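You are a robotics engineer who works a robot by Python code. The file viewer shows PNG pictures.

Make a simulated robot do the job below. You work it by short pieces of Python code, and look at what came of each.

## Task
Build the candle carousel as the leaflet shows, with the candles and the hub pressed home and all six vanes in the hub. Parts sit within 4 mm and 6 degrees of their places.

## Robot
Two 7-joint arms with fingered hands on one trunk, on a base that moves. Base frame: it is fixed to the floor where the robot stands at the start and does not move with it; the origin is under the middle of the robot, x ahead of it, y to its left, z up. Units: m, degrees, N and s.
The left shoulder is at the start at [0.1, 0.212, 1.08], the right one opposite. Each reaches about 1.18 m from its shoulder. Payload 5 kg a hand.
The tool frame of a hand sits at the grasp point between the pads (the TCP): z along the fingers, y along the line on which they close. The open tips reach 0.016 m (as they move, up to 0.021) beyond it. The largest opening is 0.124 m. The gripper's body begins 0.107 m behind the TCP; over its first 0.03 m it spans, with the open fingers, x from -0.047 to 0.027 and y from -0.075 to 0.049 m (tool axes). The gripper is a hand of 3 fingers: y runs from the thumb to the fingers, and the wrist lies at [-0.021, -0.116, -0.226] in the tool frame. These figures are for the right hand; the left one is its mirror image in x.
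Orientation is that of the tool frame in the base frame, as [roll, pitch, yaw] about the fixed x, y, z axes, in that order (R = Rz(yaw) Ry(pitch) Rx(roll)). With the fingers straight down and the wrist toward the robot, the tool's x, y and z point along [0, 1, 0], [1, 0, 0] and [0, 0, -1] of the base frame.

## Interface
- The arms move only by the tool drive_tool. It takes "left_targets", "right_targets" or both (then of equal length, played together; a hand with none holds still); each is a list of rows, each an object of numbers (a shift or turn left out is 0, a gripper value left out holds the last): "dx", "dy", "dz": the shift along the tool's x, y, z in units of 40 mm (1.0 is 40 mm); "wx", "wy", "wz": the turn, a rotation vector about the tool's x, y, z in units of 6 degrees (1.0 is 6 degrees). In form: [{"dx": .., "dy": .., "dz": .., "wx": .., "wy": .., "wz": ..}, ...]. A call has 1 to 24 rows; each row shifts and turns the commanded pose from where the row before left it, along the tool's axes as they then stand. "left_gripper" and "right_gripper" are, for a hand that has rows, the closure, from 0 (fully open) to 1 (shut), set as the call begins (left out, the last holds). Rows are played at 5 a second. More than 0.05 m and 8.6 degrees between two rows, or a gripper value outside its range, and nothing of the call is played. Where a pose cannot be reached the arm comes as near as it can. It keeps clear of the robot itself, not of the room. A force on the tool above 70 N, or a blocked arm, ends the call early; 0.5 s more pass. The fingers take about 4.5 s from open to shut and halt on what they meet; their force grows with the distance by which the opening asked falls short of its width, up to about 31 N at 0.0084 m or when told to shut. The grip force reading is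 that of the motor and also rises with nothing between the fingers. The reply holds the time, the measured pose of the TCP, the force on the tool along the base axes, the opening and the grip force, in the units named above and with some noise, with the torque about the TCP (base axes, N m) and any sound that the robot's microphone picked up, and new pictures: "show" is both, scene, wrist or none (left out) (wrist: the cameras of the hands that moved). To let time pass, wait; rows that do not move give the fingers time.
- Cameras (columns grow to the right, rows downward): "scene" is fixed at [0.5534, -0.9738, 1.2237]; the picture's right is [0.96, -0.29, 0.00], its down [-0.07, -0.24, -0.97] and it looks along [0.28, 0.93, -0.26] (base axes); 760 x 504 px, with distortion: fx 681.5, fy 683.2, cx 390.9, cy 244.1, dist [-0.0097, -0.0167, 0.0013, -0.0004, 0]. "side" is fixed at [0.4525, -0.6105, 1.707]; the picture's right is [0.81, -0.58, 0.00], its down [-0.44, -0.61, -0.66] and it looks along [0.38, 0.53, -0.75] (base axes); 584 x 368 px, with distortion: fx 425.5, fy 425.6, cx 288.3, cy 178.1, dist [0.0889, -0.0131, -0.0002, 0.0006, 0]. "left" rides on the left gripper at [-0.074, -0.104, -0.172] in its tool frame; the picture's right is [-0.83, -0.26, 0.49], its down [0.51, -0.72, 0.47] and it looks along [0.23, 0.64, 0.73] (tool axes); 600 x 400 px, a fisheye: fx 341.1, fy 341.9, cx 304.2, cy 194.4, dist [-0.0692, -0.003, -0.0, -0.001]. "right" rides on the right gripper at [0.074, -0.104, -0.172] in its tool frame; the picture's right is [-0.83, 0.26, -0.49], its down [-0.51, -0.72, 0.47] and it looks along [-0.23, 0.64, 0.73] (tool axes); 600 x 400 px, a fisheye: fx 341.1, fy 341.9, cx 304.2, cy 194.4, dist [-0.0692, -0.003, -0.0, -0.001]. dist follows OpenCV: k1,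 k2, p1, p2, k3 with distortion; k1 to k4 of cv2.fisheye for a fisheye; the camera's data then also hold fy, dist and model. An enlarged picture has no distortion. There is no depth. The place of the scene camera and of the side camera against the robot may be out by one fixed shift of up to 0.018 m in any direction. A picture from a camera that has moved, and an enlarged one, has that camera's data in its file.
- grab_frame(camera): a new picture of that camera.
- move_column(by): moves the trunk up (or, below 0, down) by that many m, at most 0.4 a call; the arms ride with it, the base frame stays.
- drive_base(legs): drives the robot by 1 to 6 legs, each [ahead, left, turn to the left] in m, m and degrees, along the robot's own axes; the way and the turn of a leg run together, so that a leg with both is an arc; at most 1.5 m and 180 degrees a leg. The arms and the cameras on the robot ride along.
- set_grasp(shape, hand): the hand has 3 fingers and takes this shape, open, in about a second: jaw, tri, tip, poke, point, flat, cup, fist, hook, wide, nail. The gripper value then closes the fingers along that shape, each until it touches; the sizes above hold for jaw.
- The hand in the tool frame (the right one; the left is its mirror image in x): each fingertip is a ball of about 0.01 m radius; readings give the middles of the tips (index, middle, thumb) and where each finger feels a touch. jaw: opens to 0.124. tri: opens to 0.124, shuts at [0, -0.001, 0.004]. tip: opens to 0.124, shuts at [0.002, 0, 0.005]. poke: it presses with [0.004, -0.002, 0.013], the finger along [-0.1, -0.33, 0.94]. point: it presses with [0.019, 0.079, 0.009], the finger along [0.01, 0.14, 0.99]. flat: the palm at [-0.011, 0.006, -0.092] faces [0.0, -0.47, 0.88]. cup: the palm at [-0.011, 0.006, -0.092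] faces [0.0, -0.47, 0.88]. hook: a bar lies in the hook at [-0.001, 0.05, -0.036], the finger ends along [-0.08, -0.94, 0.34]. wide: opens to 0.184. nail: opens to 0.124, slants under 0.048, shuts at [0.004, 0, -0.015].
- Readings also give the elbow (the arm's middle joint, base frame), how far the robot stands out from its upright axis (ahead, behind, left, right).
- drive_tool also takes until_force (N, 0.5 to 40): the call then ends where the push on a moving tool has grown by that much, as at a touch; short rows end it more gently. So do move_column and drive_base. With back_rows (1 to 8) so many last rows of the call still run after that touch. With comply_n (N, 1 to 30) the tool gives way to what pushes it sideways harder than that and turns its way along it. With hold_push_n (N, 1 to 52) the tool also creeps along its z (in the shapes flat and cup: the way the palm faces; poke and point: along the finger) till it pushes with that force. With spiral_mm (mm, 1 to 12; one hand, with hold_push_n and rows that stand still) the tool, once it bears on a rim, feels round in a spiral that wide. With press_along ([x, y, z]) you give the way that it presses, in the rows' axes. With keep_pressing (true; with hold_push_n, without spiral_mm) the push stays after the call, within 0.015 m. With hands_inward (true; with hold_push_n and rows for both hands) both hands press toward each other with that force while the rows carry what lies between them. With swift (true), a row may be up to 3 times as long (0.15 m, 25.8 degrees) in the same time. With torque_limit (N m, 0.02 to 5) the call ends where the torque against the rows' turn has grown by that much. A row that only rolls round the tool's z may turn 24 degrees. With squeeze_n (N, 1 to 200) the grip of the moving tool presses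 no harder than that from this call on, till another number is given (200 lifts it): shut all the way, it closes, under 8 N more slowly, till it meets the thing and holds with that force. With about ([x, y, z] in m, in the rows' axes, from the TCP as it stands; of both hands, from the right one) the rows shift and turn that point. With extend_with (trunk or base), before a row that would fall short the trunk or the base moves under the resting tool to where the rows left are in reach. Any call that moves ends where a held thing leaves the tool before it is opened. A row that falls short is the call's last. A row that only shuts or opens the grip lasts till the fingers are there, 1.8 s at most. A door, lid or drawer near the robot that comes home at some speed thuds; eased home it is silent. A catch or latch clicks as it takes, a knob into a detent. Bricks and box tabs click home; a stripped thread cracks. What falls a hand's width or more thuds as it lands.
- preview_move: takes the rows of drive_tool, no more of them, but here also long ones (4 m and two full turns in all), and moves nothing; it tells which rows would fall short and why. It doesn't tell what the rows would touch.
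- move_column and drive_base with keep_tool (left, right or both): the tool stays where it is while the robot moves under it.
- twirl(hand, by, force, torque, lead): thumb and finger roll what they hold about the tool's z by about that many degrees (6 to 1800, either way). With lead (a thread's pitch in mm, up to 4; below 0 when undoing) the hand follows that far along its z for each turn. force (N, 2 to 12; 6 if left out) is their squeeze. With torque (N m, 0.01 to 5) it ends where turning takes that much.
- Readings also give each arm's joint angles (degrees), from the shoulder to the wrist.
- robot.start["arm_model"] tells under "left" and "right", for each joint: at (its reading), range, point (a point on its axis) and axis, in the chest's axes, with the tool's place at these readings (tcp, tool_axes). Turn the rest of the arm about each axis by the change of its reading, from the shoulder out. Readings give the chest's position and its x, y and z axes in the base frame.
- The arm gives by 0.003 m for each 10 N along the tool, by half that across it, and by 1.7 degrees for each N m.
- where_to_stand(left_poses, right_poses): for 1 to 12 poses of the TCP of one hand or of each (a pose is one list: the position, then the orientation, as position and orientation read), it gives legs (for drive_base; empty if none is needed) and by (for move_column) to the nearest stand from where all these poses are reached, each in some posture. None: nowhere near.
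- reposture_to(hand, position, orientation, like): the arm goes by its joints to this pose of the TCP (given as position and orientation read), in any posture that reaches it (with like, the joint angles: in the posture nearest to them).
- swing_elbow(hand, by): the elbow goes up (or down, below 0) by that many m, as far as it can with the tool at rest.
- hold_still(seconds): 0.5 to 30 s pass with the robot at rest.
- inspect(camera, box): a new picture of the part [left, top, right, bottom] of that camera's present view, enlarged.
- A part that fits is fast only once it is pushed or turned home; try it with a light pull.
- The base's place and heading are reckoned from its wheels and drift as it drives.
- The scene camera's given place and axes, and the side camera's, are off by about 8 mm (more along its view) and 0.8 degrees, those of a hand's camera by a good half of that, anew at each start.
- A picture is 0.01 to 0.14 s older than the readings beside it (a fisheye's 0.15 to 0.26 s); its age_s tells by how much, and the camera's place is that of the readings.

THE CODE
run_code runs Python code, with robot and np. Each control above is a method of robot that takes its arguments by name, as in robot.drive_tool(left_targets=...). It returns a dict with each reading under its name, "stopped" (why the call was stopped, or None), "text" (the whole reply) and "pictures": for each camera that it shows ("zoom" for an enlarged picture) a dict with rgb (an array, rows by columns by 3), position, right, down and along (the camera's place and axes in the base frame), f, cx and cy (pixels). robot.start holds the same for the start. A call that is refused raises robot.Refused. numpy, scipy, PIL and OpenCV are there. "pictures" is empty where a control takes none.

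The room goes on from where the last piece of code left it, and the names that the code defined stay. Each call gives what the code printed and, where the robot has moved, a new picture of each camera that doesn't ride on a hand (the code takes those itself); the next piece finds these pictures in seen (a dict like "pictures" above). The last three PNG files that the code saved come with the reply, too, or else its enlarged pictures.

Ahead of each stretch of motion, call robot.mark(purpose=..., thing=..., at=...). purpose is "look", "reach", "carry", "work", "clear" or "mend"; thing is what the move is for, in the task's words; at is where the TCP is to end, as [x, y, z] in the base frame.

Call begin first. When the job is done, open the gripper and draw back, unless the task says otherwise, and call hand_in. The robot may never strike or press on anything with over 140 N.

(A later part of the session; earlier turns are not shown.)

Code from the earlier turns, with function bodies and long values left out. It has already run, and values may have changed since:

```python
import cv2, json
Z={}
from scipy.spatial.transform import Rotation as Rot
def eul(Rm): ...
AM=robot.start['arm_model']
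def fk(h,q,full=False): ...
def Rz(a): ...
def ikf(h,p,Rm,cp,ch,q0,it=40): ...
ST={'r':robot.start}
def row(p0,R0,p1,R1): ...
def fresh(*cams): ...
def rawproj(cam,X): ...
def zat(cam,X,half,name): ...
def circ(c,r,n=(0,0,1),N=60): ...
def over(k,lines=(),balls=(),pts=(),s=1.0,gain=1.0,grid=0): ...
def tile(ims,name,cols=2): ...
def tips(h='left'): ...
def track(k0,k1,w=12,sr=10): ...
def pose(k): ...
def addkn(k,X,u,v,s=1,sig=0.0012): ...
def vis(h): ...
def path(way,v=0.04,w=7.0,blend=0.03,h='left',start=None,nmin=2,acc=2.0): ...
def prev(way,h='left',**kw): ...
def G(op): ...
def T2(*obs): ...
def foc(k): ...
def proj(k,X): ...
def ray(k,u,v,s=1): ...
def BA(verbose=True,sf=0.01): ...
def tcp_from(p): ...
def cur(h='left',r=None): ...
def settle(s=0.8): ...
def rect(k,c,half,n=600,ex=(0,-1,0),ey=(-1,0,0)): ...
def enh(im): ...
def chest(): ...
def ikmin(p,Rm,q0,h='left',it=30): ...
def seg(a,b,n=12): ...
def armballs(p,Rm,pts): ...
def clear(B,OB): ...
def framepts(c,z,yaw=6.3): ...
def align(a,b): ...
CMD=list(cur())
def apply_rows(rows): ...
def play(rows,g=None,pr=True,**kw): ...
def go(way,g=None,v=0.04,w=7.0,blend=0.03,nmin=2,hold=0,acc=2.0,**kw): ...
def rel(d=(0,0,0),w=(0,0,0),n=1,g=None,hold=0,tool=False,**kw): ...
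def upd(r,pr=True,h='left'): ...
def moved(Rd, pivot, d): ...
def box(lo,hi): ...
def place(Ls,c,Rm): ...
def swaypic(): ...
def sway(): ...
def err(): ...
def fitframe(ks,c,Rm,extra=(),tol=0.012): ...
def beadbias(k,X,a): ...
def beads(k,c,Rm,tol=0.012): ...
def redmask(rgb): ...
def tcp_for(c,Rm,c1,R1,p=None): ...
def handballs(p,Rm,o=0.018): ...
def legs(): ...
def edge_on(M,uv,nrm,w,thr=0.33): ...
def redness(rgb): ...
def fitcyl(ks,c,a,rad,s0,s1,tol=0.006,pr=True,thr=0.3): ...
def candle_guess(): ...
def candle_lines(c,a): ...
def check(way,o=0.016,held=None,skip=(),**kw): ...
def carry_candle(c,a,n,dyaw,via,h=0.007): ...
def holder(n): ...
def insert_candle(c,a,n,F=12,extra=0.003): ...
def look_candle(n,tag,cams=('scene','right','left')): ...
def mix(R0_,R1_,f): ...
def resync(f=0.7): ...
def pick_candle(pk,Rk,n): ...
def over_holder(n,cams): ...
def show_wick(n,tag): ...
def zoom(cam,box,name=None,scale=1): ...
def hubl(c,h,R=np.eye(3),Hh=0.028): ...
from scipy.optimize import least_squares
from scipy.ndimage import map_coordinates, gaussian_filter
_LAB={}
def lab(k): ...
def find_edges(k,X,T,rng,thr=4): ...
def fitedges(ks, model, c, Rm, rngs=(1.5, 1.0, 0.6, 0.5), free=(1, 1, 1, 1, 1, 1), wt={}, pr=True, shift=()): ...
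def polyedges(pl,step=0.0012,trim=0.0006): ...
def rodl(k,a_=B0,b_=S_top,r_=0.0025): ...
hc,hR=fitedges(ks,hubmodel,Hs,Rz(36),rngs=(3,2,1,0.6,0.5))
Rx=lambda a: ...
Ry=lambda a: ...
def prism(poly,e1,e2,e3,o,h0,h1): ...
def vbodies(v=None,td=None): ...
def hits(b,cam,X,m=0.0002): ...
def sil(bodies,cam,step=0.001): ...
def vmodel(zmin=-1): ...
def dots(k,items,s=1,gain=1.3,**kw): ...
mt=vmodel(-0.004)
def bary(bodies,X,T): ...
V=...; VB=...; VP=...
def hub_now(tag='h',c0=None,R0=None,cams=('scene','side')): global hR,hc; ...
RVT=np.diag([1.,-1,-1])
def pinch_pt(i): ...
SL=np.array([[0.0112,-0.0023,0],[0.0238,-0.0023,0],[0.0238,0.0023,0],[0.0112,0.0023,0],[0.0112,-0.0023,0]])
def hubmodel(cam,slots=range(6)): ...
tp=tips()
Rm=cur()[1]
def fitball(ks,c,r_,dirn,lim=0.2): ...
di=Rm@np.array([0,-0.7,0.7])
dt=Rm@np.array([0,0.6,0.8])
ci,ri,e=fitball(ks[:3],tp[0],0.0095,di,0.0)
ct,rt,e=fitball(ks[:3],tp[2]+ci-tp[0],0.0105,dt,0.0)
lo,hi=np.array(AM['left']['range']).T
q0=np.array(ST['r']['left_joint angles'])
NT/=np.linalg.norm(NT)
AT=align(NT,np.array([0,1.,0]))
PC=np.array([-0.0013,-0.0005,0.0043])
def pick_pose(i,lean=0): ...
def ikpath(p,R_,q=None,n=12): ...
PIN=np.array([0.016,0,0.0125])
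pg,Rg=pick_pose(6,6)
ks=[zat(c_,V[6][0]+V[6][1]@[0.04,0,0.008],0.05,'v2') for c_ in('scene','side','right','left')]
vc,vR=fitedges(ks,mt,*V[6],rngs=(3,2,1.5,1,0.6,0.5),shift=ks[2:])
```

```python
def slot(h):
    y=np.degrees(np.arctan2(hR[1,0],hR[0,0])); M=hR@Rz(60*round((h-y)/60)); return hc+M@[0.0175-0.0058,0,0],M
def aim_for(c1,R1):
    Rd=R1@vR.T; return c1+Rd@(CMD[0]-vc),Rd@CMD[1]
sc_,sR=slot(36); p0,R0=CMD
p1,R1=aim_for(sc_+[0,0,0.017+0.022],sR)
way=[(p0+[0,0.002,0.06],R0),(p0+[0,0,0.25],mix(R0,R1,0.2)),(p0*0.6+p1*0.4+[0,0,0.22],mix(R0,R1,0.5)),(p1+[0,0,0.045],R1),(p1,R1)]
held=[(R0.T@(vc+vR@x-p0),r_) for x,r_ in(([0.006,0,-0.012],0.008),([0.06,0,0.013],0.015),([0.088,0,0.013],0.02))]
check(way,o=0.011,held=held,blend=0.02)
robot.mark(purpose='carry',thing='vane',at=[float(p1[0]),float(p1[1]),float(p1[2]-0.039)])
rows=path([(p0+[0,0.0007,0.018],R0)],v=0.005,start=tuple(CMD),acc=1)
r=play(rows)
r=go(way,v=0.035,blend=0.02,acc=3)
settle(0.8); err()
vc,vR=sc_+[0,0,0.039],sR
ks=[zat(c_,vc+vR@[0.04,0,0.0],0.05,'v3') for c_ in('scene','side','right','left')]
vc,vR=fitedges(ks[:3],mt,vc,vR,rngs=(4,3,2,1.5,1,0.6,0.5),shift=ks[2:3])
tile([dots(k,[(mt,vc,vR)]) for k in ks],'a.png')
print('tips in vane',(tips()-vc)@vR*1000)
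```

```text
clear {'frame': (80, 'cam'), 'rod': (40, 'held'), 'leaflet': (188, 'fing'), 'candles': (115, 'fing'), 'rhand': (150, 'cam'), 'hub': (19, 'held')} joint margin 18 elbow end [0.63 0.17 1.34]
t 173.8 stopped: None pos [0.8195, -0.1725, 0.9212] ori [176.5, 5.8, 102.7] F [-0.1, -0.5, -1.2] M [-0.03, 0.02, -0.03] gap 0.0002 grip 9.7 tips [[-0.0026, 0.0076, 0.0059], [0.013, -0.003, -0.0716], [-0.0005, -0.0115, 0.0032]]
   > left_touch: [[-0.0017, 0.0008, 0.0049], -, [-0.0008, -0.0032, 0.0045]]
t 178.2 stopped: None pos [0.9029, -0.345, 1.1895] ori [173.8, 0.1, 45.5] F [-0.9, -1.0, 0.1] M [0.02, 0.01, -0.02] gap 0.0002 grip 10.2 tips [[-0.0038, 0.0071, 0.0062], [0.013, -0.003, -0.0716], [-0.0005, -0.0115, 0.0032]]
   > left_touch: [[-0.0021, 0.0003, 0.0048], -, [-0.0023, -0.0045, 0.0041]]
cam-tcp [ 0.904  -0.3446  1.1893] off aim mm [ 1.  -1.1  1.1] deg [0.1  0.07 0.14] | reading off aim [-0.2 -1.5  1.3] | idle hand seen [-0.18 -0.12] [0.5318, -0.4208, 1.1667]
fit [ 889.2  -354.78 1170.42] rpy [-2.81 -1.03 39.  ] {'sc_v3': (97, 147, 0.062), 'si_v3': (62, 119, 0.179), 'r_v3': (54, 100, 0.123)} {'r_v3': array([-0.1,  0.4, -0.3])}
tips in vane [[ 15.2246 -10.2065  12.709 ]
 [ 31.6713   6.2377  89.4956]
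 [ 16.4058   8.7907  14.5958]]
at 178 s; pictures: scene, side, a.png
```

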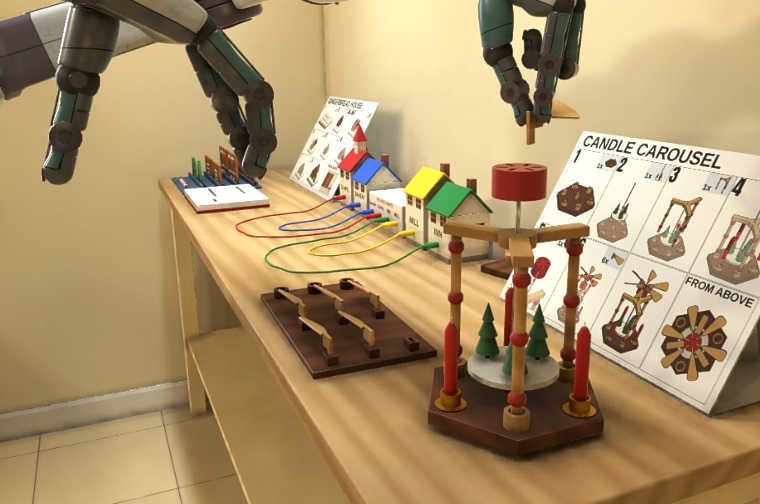

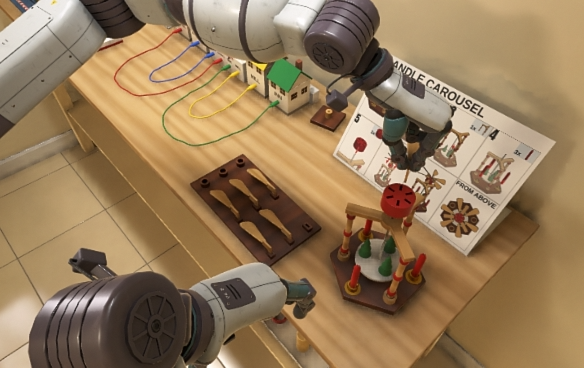

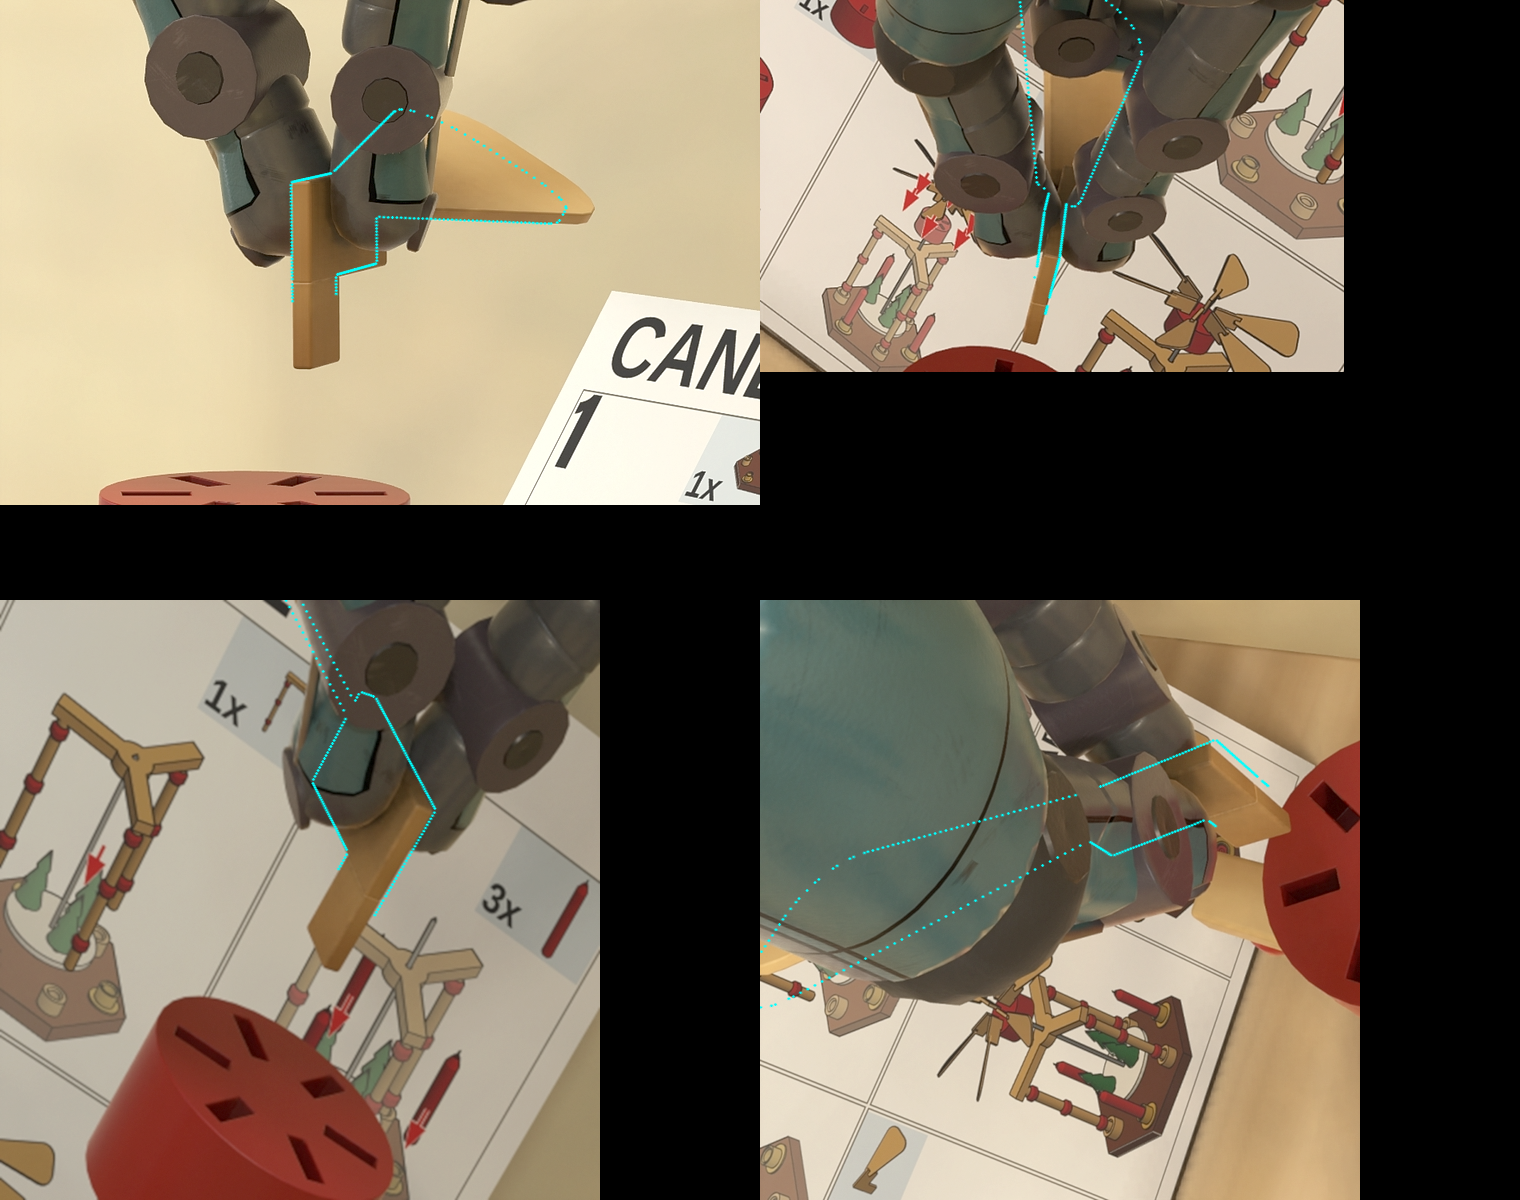

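```python
_WD={}
def wood(k):
    key=(k,id(Z[k]['rgb']))
    if key not in _WD:
        if len(_WD)>24: _WD.clear()
        h=cv2.cvtColor(lab(k)/255,cv2.COLOR_RGB2HSV); _WD[key]=(Z[k]['rgb'],np.clip((h[...,1]-0.36)/0.1,0,1)*np.clip((h[...,0]-18)/6,0,1)*np.clip((56-h[...,0])/6,0,1))
    return _WD[key][1]
def lab(k):
    key=(k,id(Z[k]['rgb']))
    if key not in _LAB:
        if len(_LAB)>24: _LAB.clear()
        _LAB[key]=(Z[k]['rgb'],cv2.GaussianBlur(Z[k]['rgb'].astype(np.float32),(0,0),0.8))
    return _LAB[key][1]
_LAB.clear()
def fingerballs(p=None,Rm=None):
    if p is None: p,Rm=cur()
    t=np.array(ST['r']['left_fingertips']); B=[]
    def cap(a_,b_,r_,m=5): B.extend((p+Rm@x,r_) for x in seg(a_,b_,m))
    cap(t[0],t[0]+[0,0.012,-0.02],0.0095); cap(t[0]+[0,0.012,-0.02],t[0]+[-0.002,0.026,-0.045],0.013); cap(t[0]+[-0.002,0.026,-0.045],[-0.014,0.041,-0.097],0.013)
    cap(t[2],t[2]+[0,-0.011,-0.022],0.0105); cap(t[2]+[0,-0.011,-0.024],[-0.003,-0.038,-0.06],0.015); cap([-0.003,-0.038,-0.075],[-0.011,-0.03,-0.12],0.024)
    cap(t[1],[0.013,0.02,-0.05],0.012); cap([0.013,0.02,-0.05],[0.013,0.045,-0.055],0.012)
    cap([-0.074,-0.104,-0.18],[-0.074,-0.104,-0.181],0.02,1)
    return B
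def unhidden(X,cam,balls,others=()):
    ok=np.ones(len(X),bool); d=X-cam; L=np.linalg.norm(d,axis=1); d=d/L[:,None]
    for b,r_ in balls:
        if np.linalg.norm(b-cam)<0.03: continue
        t=d@(b-cam); e2=((b-cam)**2).sum()-t*t; ok&=~((e2<r_*r_)&(t-np.sqrt(np.maximum(r_*r_-e2,0))<L))
    for c_,R_ in others:
        for b in (VB[0],VB[2]):
            h,t0=hits(b,R_.T@(cam-c_),(X-c_)@R_,0.0004); ok&=~(h&(t0<1))
    return ok
def wood_edges(k,X,T,ctr,rng):
    uv=proj(k,X); t=proj(k,X+T*1e-4)-uv; t/=np.linalg.norm(t,axis=1)[:,None]+1e-12; n=np.c_[-t[:,1],t[:,0]]; n*=np.sign(((uv-proj(k,ctr))*n).sum(1))[:,None]
    ppm=Z[k]['f']/np.linalg.norm(X.mean(0)-pose(k)[0])/1000
    s=np.arange(-rng*ppm-1,rng*ppm+1.01,0.25); Q=uv[:,None]+s[None,:,None]*n[:,None]; I=lab(k); W=wood(k); m=max(2.5,0.35*ppm)
    sm=lambda A,Q:map_coordinates(A,[Q[...,1],Q[...,0]],order=1,mode='nearest')
    Vv=np.stack([sm(I[...,j],Q) for j in range(3)],-1); g=np.linalg.norm(gaussian_filter(Vv,(0,2,0),order=(0,1,0)),axis=-1)*4
    pol=(sm(W,Q-n[:,None]*m)-sm(W,Q+n[:,None]*m))>0.35; pk=np.zeros_like(pol); pk[:,1:-1]=(g[:,1:-1]>=g[:,:-2])&(g[:,1:-1]>=g[:,2:])
    sc=np.sqrt(g)*pol*pk*np.exp(-0.5*(s/(1.3*rng*ppm))**2); i=sc.argmax(1); ok=(sc.max(1)>1.2)&(uv[:,0]>3)&(uv[:,1]>3)&(uv[:,0]<I.shape[1]-4)&(uv[:,1]<I.shape[0]-4)
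    return ok,uv+s[i][:,None]*n,n,ppm
def vpts(k,c,Rm,balls,others,zmin,zw=None):
    cam=pose(k)[0]; X,T=sil(VB,Rm.T@(cam-c)); ok=(X[:,2]>zmin)&unhidden(c+X@Rm.T,cam,balls,others)
    if zw is not None: ok&=(c+X@Rm.T)[:,2]>zw
    X=X[ok];T=T[ok]; dist=np.stack([(X@b['N'].T-b['D']).max(1) for b in VB],1); C=np.array([b['V'].mean(0) for b in VB])[np.abs(dist).argmin(1)]
    return X,T,C
def fitvane(ks,c,Rm,balls=(),others=(),zmin=-1,zw=None,rngs=(6,4,3,2,1.5,1,0.6,0.4),pr=True,prior=0.02):
    c=np.array(c,float); gr=lambda k:k[0] if k[1]=='_' else None; G_=sorted({gr(k) for k in ks}-{None}); sh={g:np.zeros(3) for g in G_+[None]}
    for rng in rngs:
        D=[]
        for k in ks:
            X,T,C=vpts(k,c,Rm,balls,others,zmin,zw)
            if len(X)<3: continue
            o_=c+sh[gr(k)]; ok,q,n,ppm=wood_edges(k,o_+X@Rm.T,T@Rm.T,o_+C@Rm.T,rng)
            if ok.sum()>2: D.append((k,X[ok],q[ok],n[ok],ppm,len(X)))
        def un(x):
            s2=dict(sh); s2.update({g:sh[g]+x[6+3*j:9+3*j]/1000 for j,g in enumerate(G_)}); return c+x[:3]/1000,Rot.from_rotvec(np.radians(x[3:6])).as_matrix()@Rm,s2
        def f(x):
            c1,R1,s2=un(x); return [((proj(k,c1+s2[gr(k)]+X@R1.T)-q)*n).sum(1)/ppm for k,X,q,n,ppm,_ in D]
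        x=np.zeros(6+3*len(G_)); e0=np.concatenate(f(x)); J=np.stack([(np.concatenate(f(np.eye(len(x))[j]*0.05))-e0)/0.05 for j in range(len(x))],1); fs=max(0.1,rng*0.3)
        pw=np.r_[[prior]*6,[0.7]*(3*len(G_))]; x0=np.r_[np.zeros(6),-np.concatenate([sh[g] for g in G_]+[np.zeros(0)])*1000]
        for it in range(12):
            w=1/(1+((e0+J@x)/(fs*(3 if it==0 else 1)))**2); Hs=J.T@(J*w[:,None])+np.diag(pw**2); x=np.linalg.solve(Hs,-J.T@(w*e0)+pw**2*x0)
        E=f(x); c,Rm,sh=un(x)
    sd=np.sqrt(np.diag(np.linalg.inv(Hs)))[:6]*0.3; FV.update(sh=sh,sd=sd,inl=sum((abs(e)<0.15).sum() for e in E),args=(balls,others,zmin,zw))
    if pr: print('vane',np.round(c*1000,2),'rpy',np.round(Rot.from_matrix(Rm).as_euler('xyz',degrees=True),2),'sd',sd.round(2),{d[0]:(int((abs(e)<0.15).sum()),len(e),d[5]) for d,e in zip(D,E)},{g:np.round(sh[g]*1000,1) for g in G_})
    return c,Rm
FV={}
def vdots(k,c,Rm,s=1,**kw):
    im=over(k,s=s,gain=1.3,**kw); X=vpts(k,c,Rm,*FV['args'])[0]
    if len(X):
      for u,v in (proj(k,c+FV['sh'].get(k[0] if k[1]=='_' else None,0)+X@Rm.T)+.5)*s-.5:
        if abs(u)<5000 and abs(v)<5000: cv2.circle(im,(int(u*16),int(v*16)),12,(0,255,255),-1,cv2.LINE_AA,4)
    return im
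ks=['sc_v3','si_v3','r_v3','l_v3']+[zat(c_,vc+vR@[0.008,0,-0.002],0.022,'v3r') for c_ in('scene','side','right')]
for td in(15.7,16.0,16.3):
    VP['td']=td; VB=vbodies(); vc,vR=fitvane(ks,sc_+[0,0,0.039],sR,fingerballs()); print(td,FV['inl'])
VP['td']=16; VB=vbodies(); vc,vR=fitvane(ks,vc,vR,fingerballs())
tile([vdots(k,vc,vR) for k in ks[:6]],'a.png')
tile([np.dstack([(wood(k)*255).astype(np.uint8)]*3)[::2,::2].copy() for k in ks[:4]],'b.png')
```

```text
vane [ 889.3  -354.57 1170.25] rpy [-2.51 -1.27 35.13] sd [0.05 0.06 0.04 0.08 0.06 0.07] {'sc_v3': (178, 195, 212), 'si_v3': (83, 98, 151), 'r_v3': (114, 129, 187), 'l_v3': (83, 91, 121), 'sc_v3r': (137, 159, 212), 'si_v3r': (46, 84, 151), 'r_v3r': (113, 131, 187)} {'l': array([0.8, 1. , 0.3]), 'r': array([ 0.1,  0.2, -0.4])}
15.7 754
vane [ 889.33 -354.53 1170.5 ] rpy [-2.42 -1.08 35.12] sd [0.05 0.06 0.04 0.08 0.06 0.07] {'sc_v3': (155, 195, 212), 'si_v3': (84, 101, 155), 'r_v3': (93, 129, 187), 'l_v3': (77, 89, 121), 'sc_v3r': (120, 157, 212), 'si_v3r': (56, 84, 155), 'r_v3r': (92, 130, 187)} {'l': array([0.8, 0.9, 0.3]), 'r': array([ 0.1,  0.2, -0.7])}
16.0 677
vane [ 889.38 -354.47 1170.5 ] rpy [-2.38 -1.08 35.14] sd [0.05 0.06 0.05 0.08 0.06 0.07] {'sc_v3': (131, 197, 214), 'si_v3': (84, 100, 155), 'r_v3': (97, 131, 189), 'l_v3': (79, 90, 123), 'sc_v3r': (96, 158, 214), 'si_v3r': (67, 84, 155), 'r_v3r': (91, 132, 189)} {'l': array([0.9, 0.8, 0.4]), 'r': array([ 0. ,  0.1, -0.7])}
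16.3 645
vane [ 889.33 -354.53 1170.5 ] rpy [-2.42 -1.08 35.12] sd [0.05 0.06 0.04 0.08 0.06 0.07] {'sc_v3': (155, 195, 212), 'si_v3': (83, 100, 155), 'r_v3': (93, 129, 187), 'l_v3': (78, 89, 121), 'sc_v3r': (120, 157, 212), 'si_v3r': (55, 84, 155), 'r_v3r': (92, 130, 187)} {'l': array([0.8, 0.9, 0.3]), 'r': array([ 0.1,  0.2, -0.7])}
at 178 s; pictures: a.png, b.png
```

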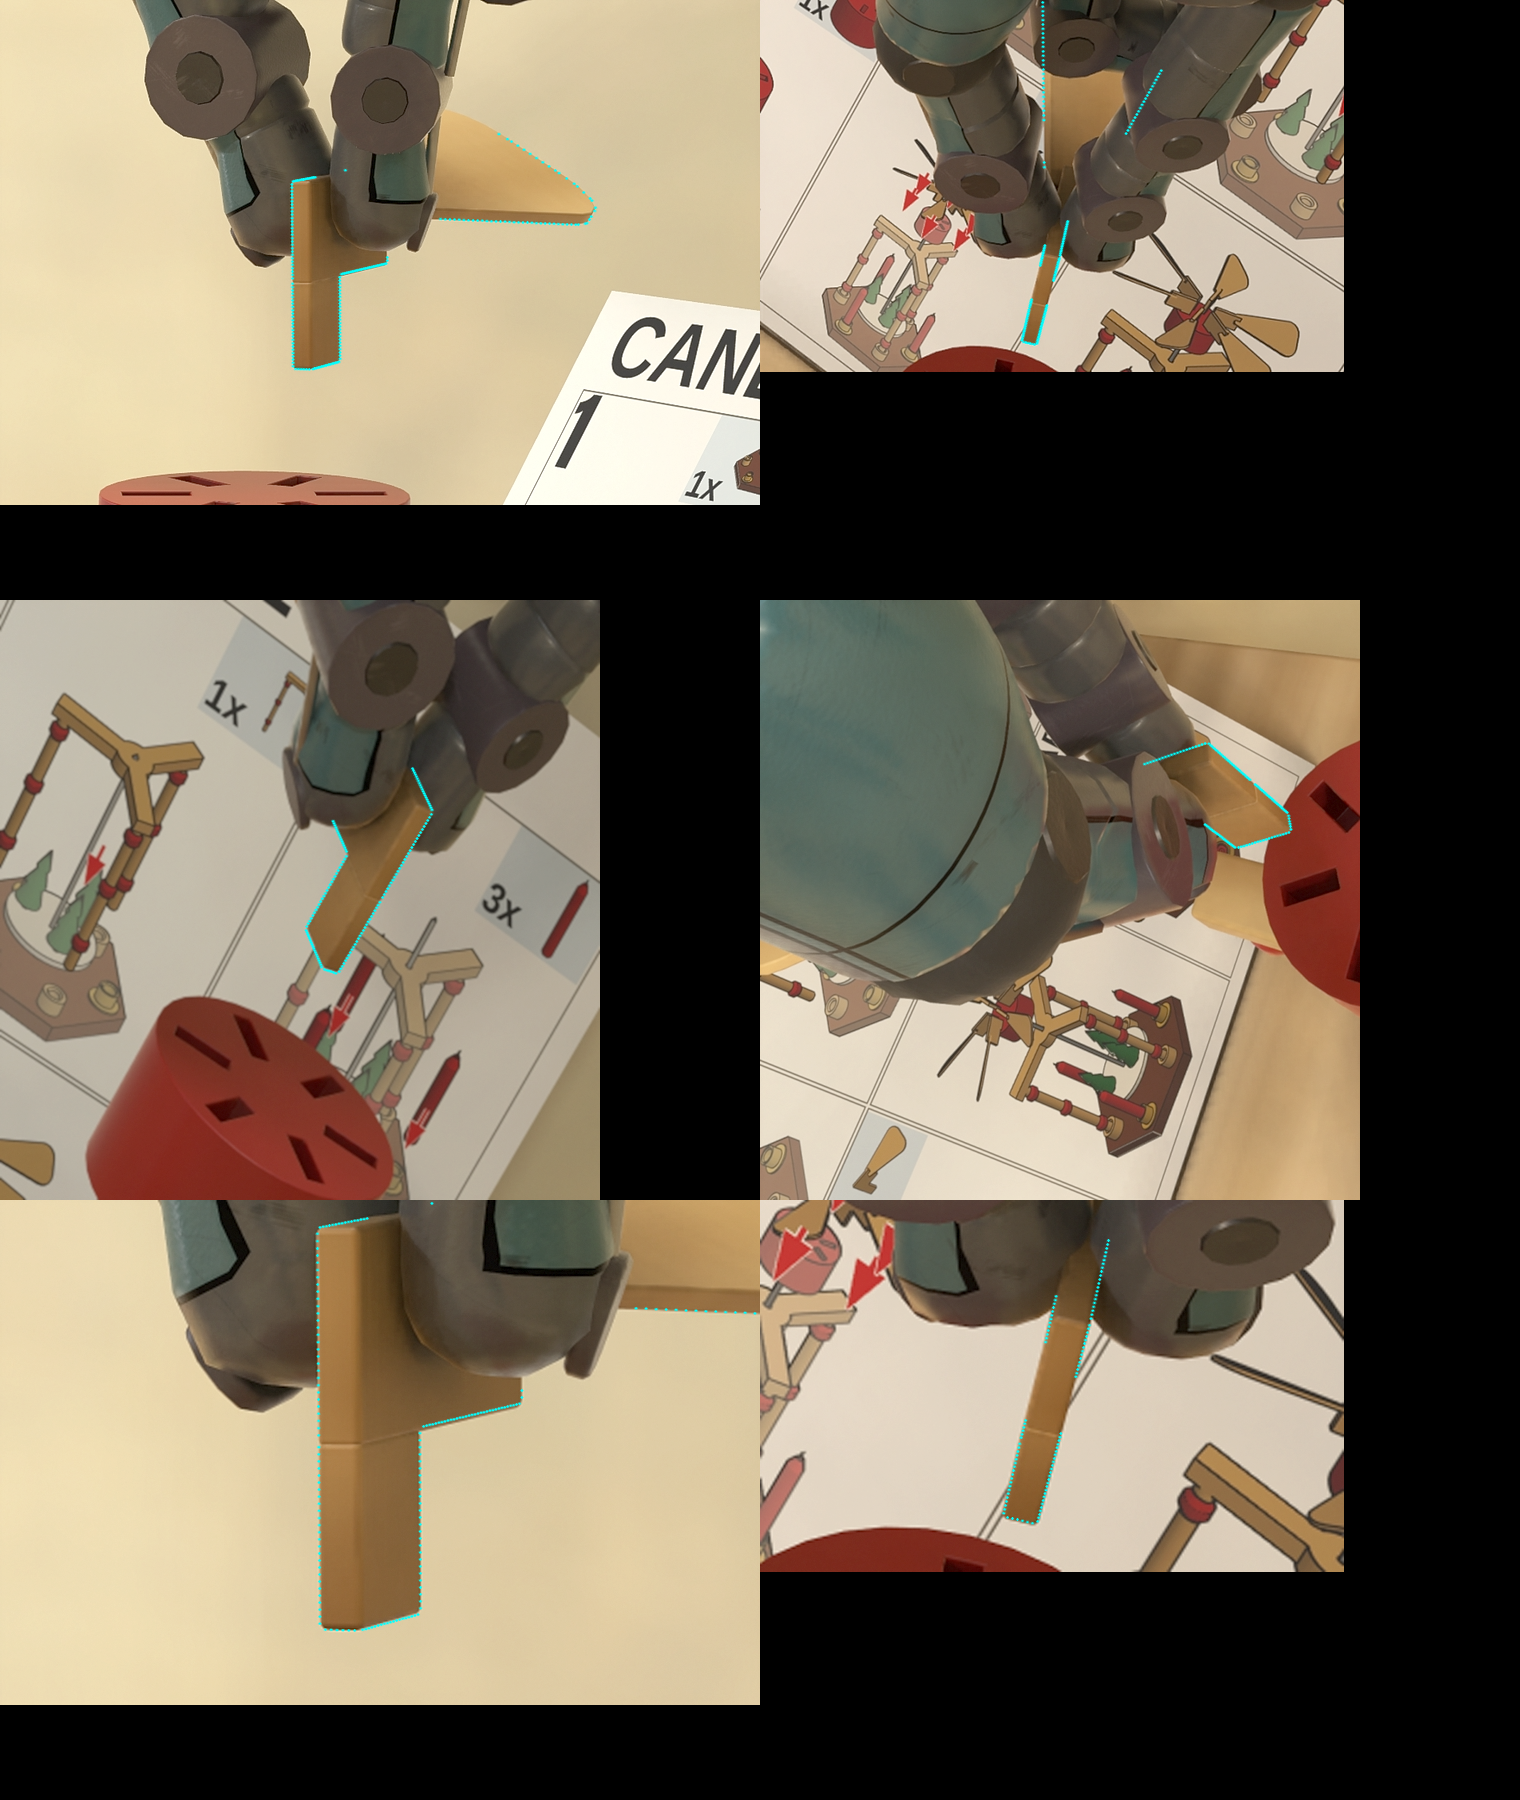

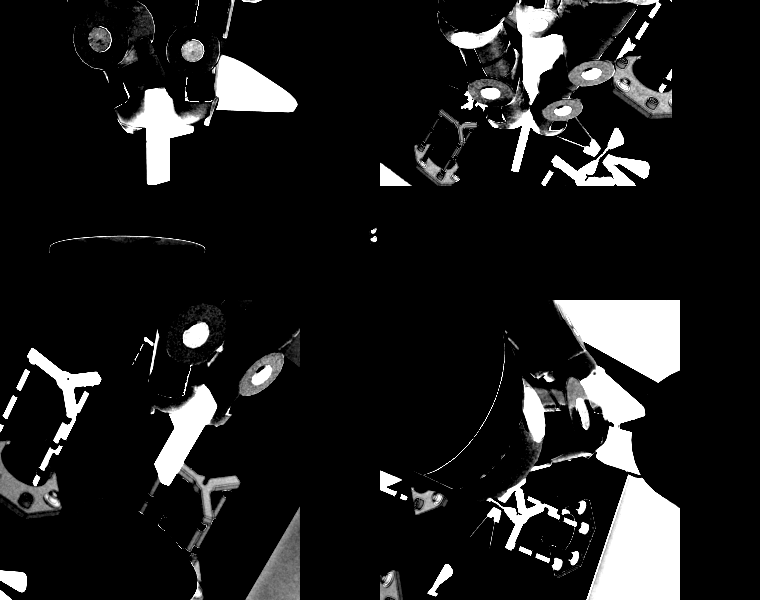

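```python
VP['td']=15.7; VB=vbodies(); TB=np.array([0.0058,0,-0.0158]); PLACED=[]; LOG=[]
def placed(): return [(hc+hR@c_,hR@R_) for c_,R_ in PLACED]
def fit_hub(tag='h',rngs=(2.5,2,1,0.6,0.4),pr=True,balls=None):
    global hc,hR
    ks=[zat(c_,hc-[0,0,0.008],0.036,tag) for c_ in('scene','side')]; B=fingerballs() if balls is None else balls; O=placed()+([(vc,vR)] if HELD[0] else []); c0,R0=hc,hR
    def m(cam):
        X,T=hubmodel(cam); ok=unhidden(c0+X@R0.T,c0+R0@cam,B,O); return X[ok],T[ok]
    hc,hR=fitedges(ks,m,hc,hR,rngs=rngs,pr=pr); return ks,m
HELD=[True]
def report(h):
    s,M=slot(h); e=M.T@(vc+vR@TB-s)-[0.0058,0,0]; w=np.degrees(Rot.from_matrix(M.T@vR).as_rotvec())
    print('TAB radial %.2f tangential %.2f height %.2f | roll %.1f pitch %.1f yaw %.1f'%(*(e*1000),*w)); return e,w
def look_vane(h,big=False,show=True):
    global vc,vR
    settle(0.8); kh,m=fit_hub()
    ks=[zat(c_,vc+vR@[0.045,0,0.003],0.055,'v') for c_ in('scene','side','right')]+[zat(c_,vc+vR@[0.008,0,-0.005],0.022 if c_!='left' else 0.035,'vr') for c_ in('scene','side','right','left')]
    pc=vc+vR@TB
    vc,vR=fitvane(ks,vc,vR,fingerballs(),placed(),zw=hc[2]+0.0005,rngs=((6,4,3) if big else ())+(2.5,2,1.5,1,0.6,0.4,0.4))
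    print('off plan (slot axes)',np.round(slot(h)[1].T@(vc+vR@TB-pc)*1000,2),'tips',np.round((tips()[[0,2]]-vc)@vR*1000,1).tolist())
    LOG.append((CMD[0].copy(),CMD[1].copy(),vc,vR,ST['r']['left_joint angles'],ST['r']['chest position']))
    if show: tile([vdots(k,vc,vR,lines=[hc+SL@(hR@Rz(60*i)).T for i in range(6)] if k[1]!='_' else []) for k in[ks[0],ks[1],ks[3],ks[4],ks[5],ks[6]]],'a.png')
    return report(h)
def move_vane(way,**kw):
    global vc,vR
    w=[aim_for(*x) for x in way]; r=go(w,**kw)
    if r['stopped']: vc,vR=way[-1][0]+CMD[0]-w[-1][0],way[-1][1]
    else: vc,vR=way[-1]
    return r
def above(h,z,dr=0,dt=0):
    s,M=slot(h); return s+M@[dr,dt,z+0.0158],M
look_vane(36,show=False)
move_vane([above(36,0.014),above(36,0.007)],v=0.003,w=1.5,blend=0.001,acc=1)
look_vane(36)
```

```text
fit [ 878.22 -359.71 1132.94] rpy [-0.3  -0.2  36.75] {'sc_h': (206, 226, 0.068), 'si_h': (346, 369, 0.057)} {}
vane [ 889.37 -354.44 1170.2 ] rpy [-2.45 -1.31 35.16] sd [0.05 0.06 0.04 0.08 0.06 0.07] {'sc_v': (176, 192, 210), 'si_v': (75, 100, 150), 'r_v': (100, 130, 186), 'sc_vr': (135, 140, 210), 'si_vr': (47, 85, 150), 'r_vr': (104, 132, 186), 'l_vr': (81, 89, 120)} {'l': array([0.8, 0.8, 0.3]), 'r': array([ 0.1,  0.1, -0.4])}
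off plan (slot axes) [ 0.14  0.04 -0.28] tips [[15.6, -9.3, 12.9], [15.5, 9.8, 14.7]]
TAB radial 0.79 tangential -3.41 height 21.53 | roll -2.2 pitch -1.1 yaw -1.6
t 180.1 stopped: None pos [0.9003, -0.3427, 1.1735] ori [176.3, 0.9, 47.1] F [0.3, -0.5, 0.2] M [-0.04, 0.0, -0.01] gap 0.0002 grip 10.0 tips [[-0.0041, 0.0057, 0.0046], [0.013, -0.003, -0.0716], [-0.0001, -0.0123, 0.0045]]
   > left_touch: [[-0.0034, -0.0012, 0.005], -, [-0.002, -0.0036, 0.0035]]
fit [ 878.22 -359.7  1132.94] rpy [-0.3  -0.2  36.78] {'sc_h': (205, 226, 0.075), 'si_h': (340, 364, 0.057)} {}
vane [ 885.76 -351.93 1154.66] rpy [-0.47 -0.17 37.25] sd [0.05 0.05 0.04 0.08 0.06 0.06] {'sc_v': (177, 196, 218), 'si_v': (78, 128, 160), 'r_v': (82, 127, 180), 'sc_vr': (139, 141, 218), 'si_vr': (69, 106, 160), 'r_vr': (80, 122, 180), 'l_vr': (93, 100, 108)} {'l': array([0. , 0.1, 0. ]), 'r': array([ 0.2, -0.7, -0.2])}
off plan (slot axes) [-0.94  1.61 -1.11] tips [[13.9, -8.2, 15.1], [14.6, 10.2, 14.1]]
TAB radial -0.93 tangential 1.60 height 5.89 | roll -0.2 pitch 0.0 yaw 0.5
at 180 s; pictures: scene, side, a.png
```

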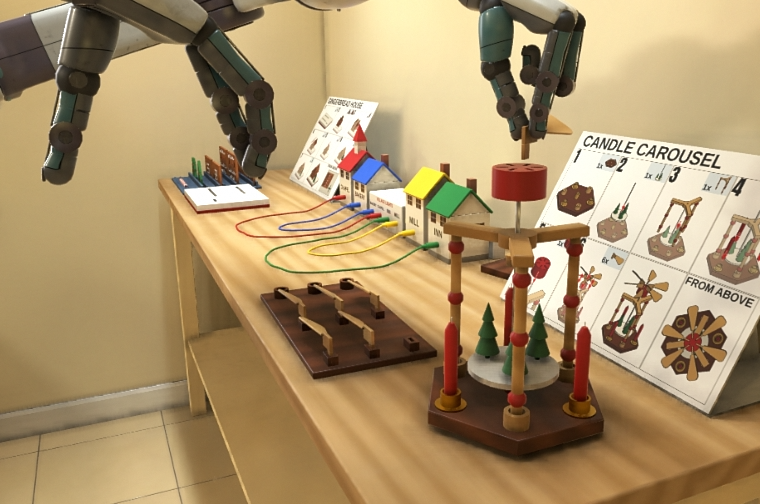

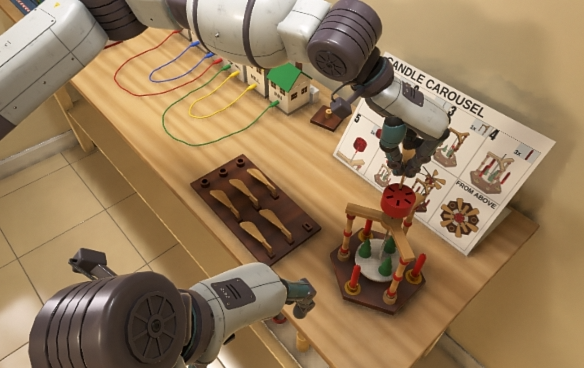

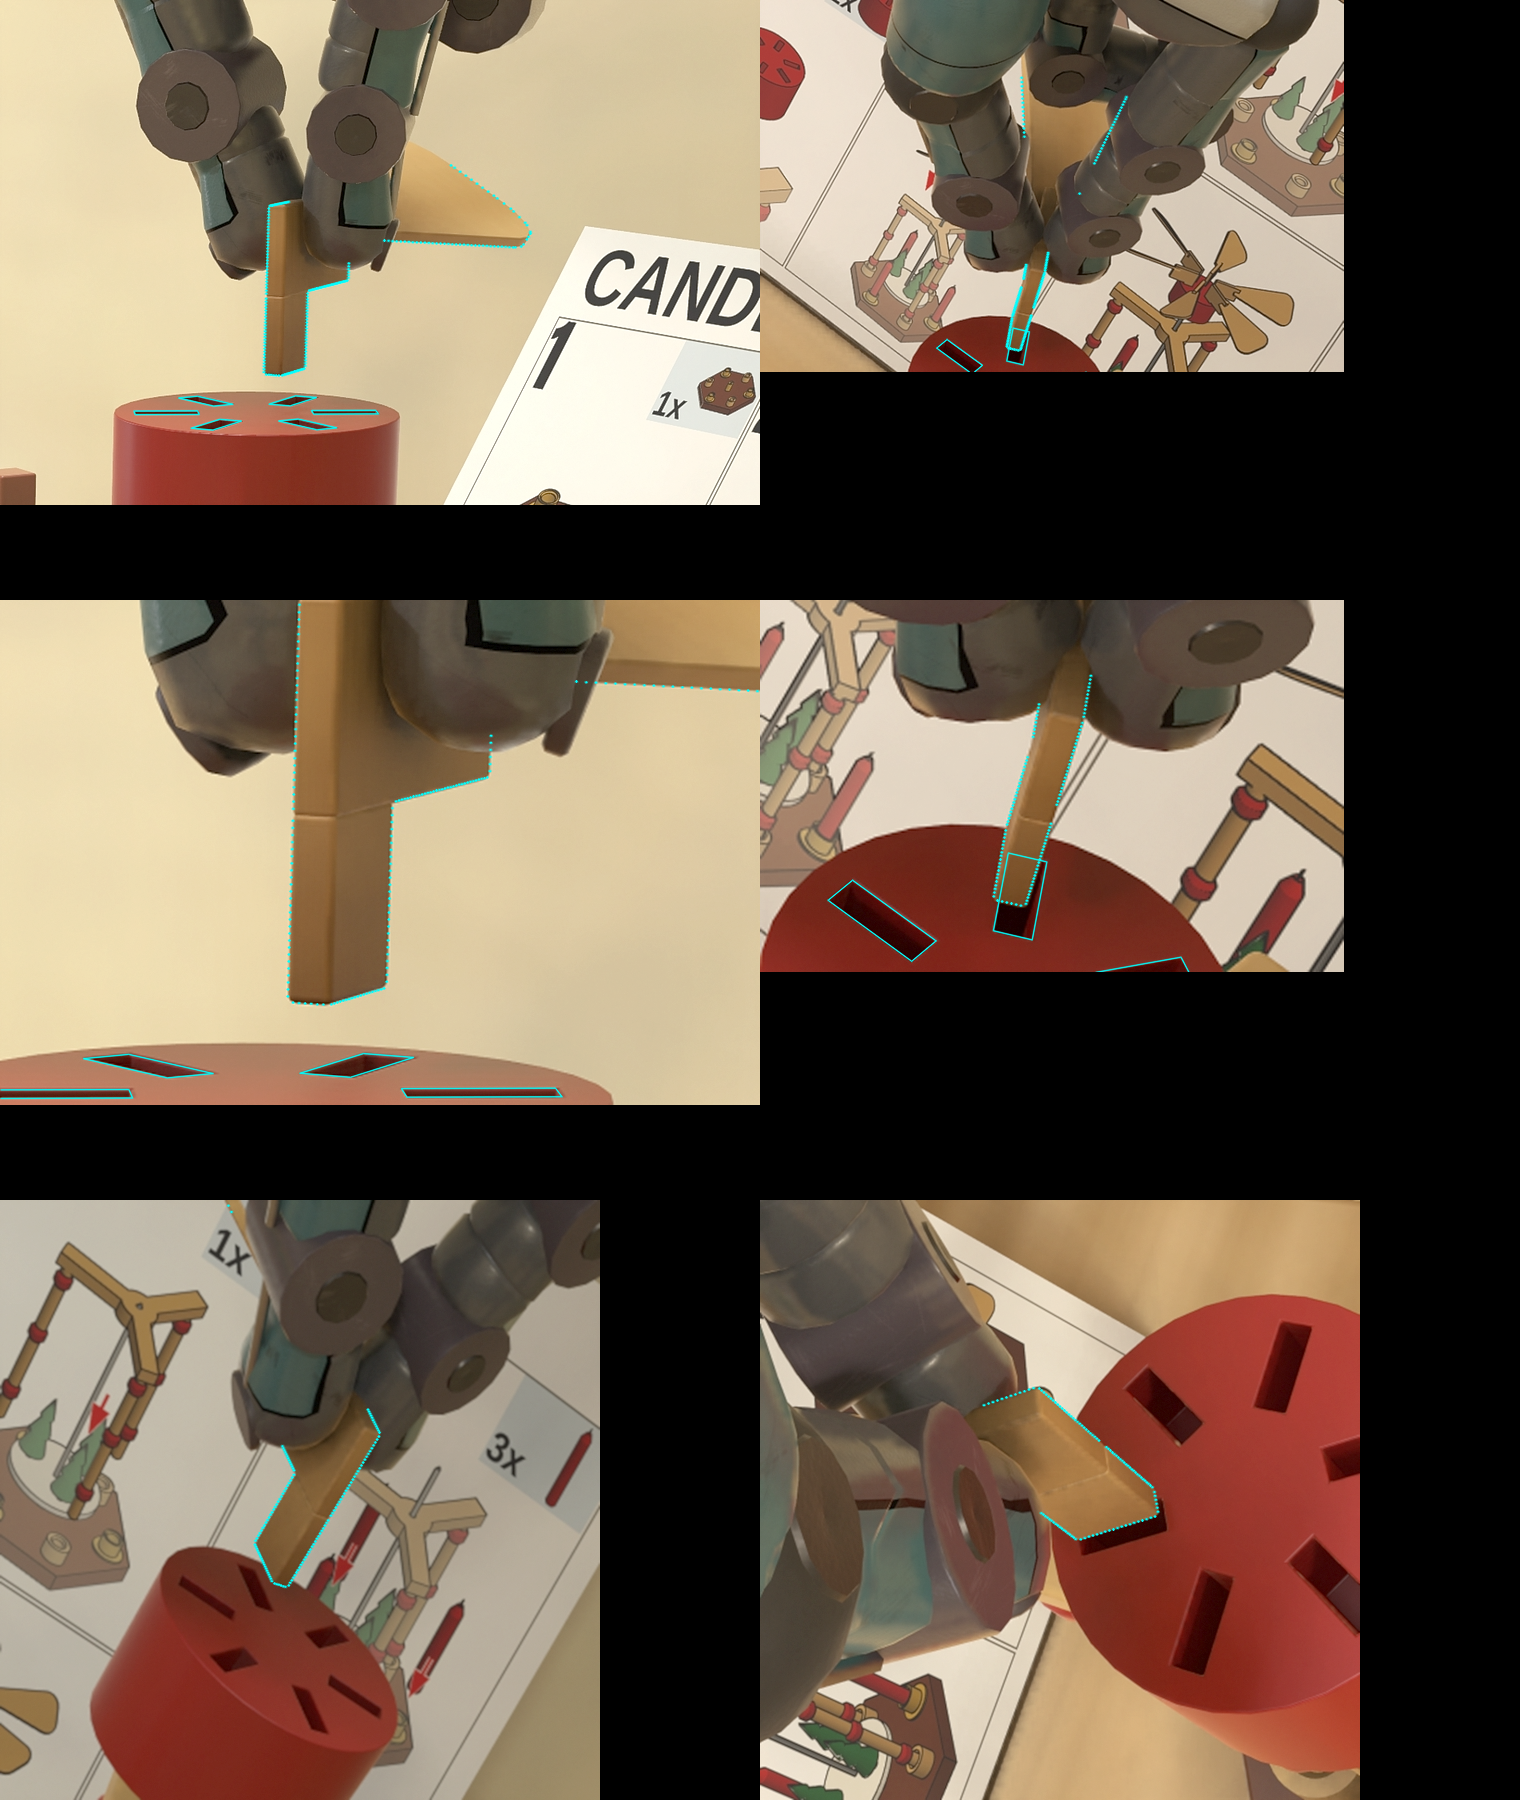

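```python
def inhand(k='l_vr'):
    c_,Rc=pose(k); x=vc+vR@TB+FV['sh'].get('l',0)-c_; a_=Rc@x if abs((Rc@x)[2])>abs((Rc.T@x)[2]) else Rc.T@x
    return cur()[1].T@(vc+vR@TB+FV['sh'].get('l',0)-cur()[0])*1000
print(inhand())
def shift_vane(h,z,mid=0.6,gain=1,**kw):
    s,M=slot(h); e=M.T@(vc+vR@TB-s)-[0.0058,0,0]; dz=z-e[2]
    return move_vane([(vc+M@[-e[0]*gain,-e[1]*gain,dz*mid],vR),(vc+M@[-e[0]*gain,-e[1]*gain,dz],vR)],**{'v':0.002,'blend':0,'acc':1,**kw})
shift_vane(36,0.002)
look_vane(36); print(inhand())
for l in LOG: print(l[4],l[5])
```

```text
[-9.9884 -5.5177 35.0569]
t 181.2 stopped: None pos [0.9019, -0.3438, 1.1703] ori [176.3, 0.9, 47.1] F [0.8, 0.3, 0.3] M [0.0, -0.02, -0.03] gap 0.0002 grip 10.5 tips [[-0.0042, 0.0069, 0.0063], [0.013, -0.003, -0.0716], [-0.0013, -0.0113, 0.0044]]
   > left_touch: [[-0.0024, -0.0007, 0.0047], -, [-0.0026, -0.0042, 0.0044]]
fit [ 878.22 -359.72 1132.94] rpy [-0.3  -0.2  36.74] {'sc_h': (202, 226, 0.077), 'si_h': (329, 364, 0.057)} {}
vane [ 886.78 -353.32 1151.63] rpy [ 0.99  0.61 36.03] sd [0.05 0.05 0.04 0.08 0.06 0.06] {'sc_v': (166, 201, 227), 'si_v': (87, 143, 182), 'r_v': (78, 123, 175), 'sc_vr': (126, 130, 227), 'si_vr': (54, 110, 182), 'r_vr': (78, 121, 175), 'l_vr': (98, 106, 109)} {'l': array([-0.7,  1.4, -0.8]), 'r': array([0.6, 0.1, 0.6])}
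off plan (slot axes) [-1.18  0.18  0.77] tips [[14.9, -7.7, 12.0], [14.2, 10.8, 12.3]]
TAB radial -1.17 tangential 0.20 height 2.77 | roll 1.3 pitch 0.8 yaw -0.7
[-10.7965  -6.2586  33.953 ]
[142.1, 37.9, -99.1, 86.8, 87.8, -56.6, 29.1] [0.0974, -0.1493, 1.2119]
[141.4, 37.4, -99.5, 86.5, 87.9, -58.2, 30.8] [0.0973, -0.1492, 1.2119]
[141.1, 37.3, -99.5, 86.3, 87.7, -58.0, 30.8] [0.0973, -0.1493, 1.2119]
at 181 s; pictures: scene, side, a.png
```

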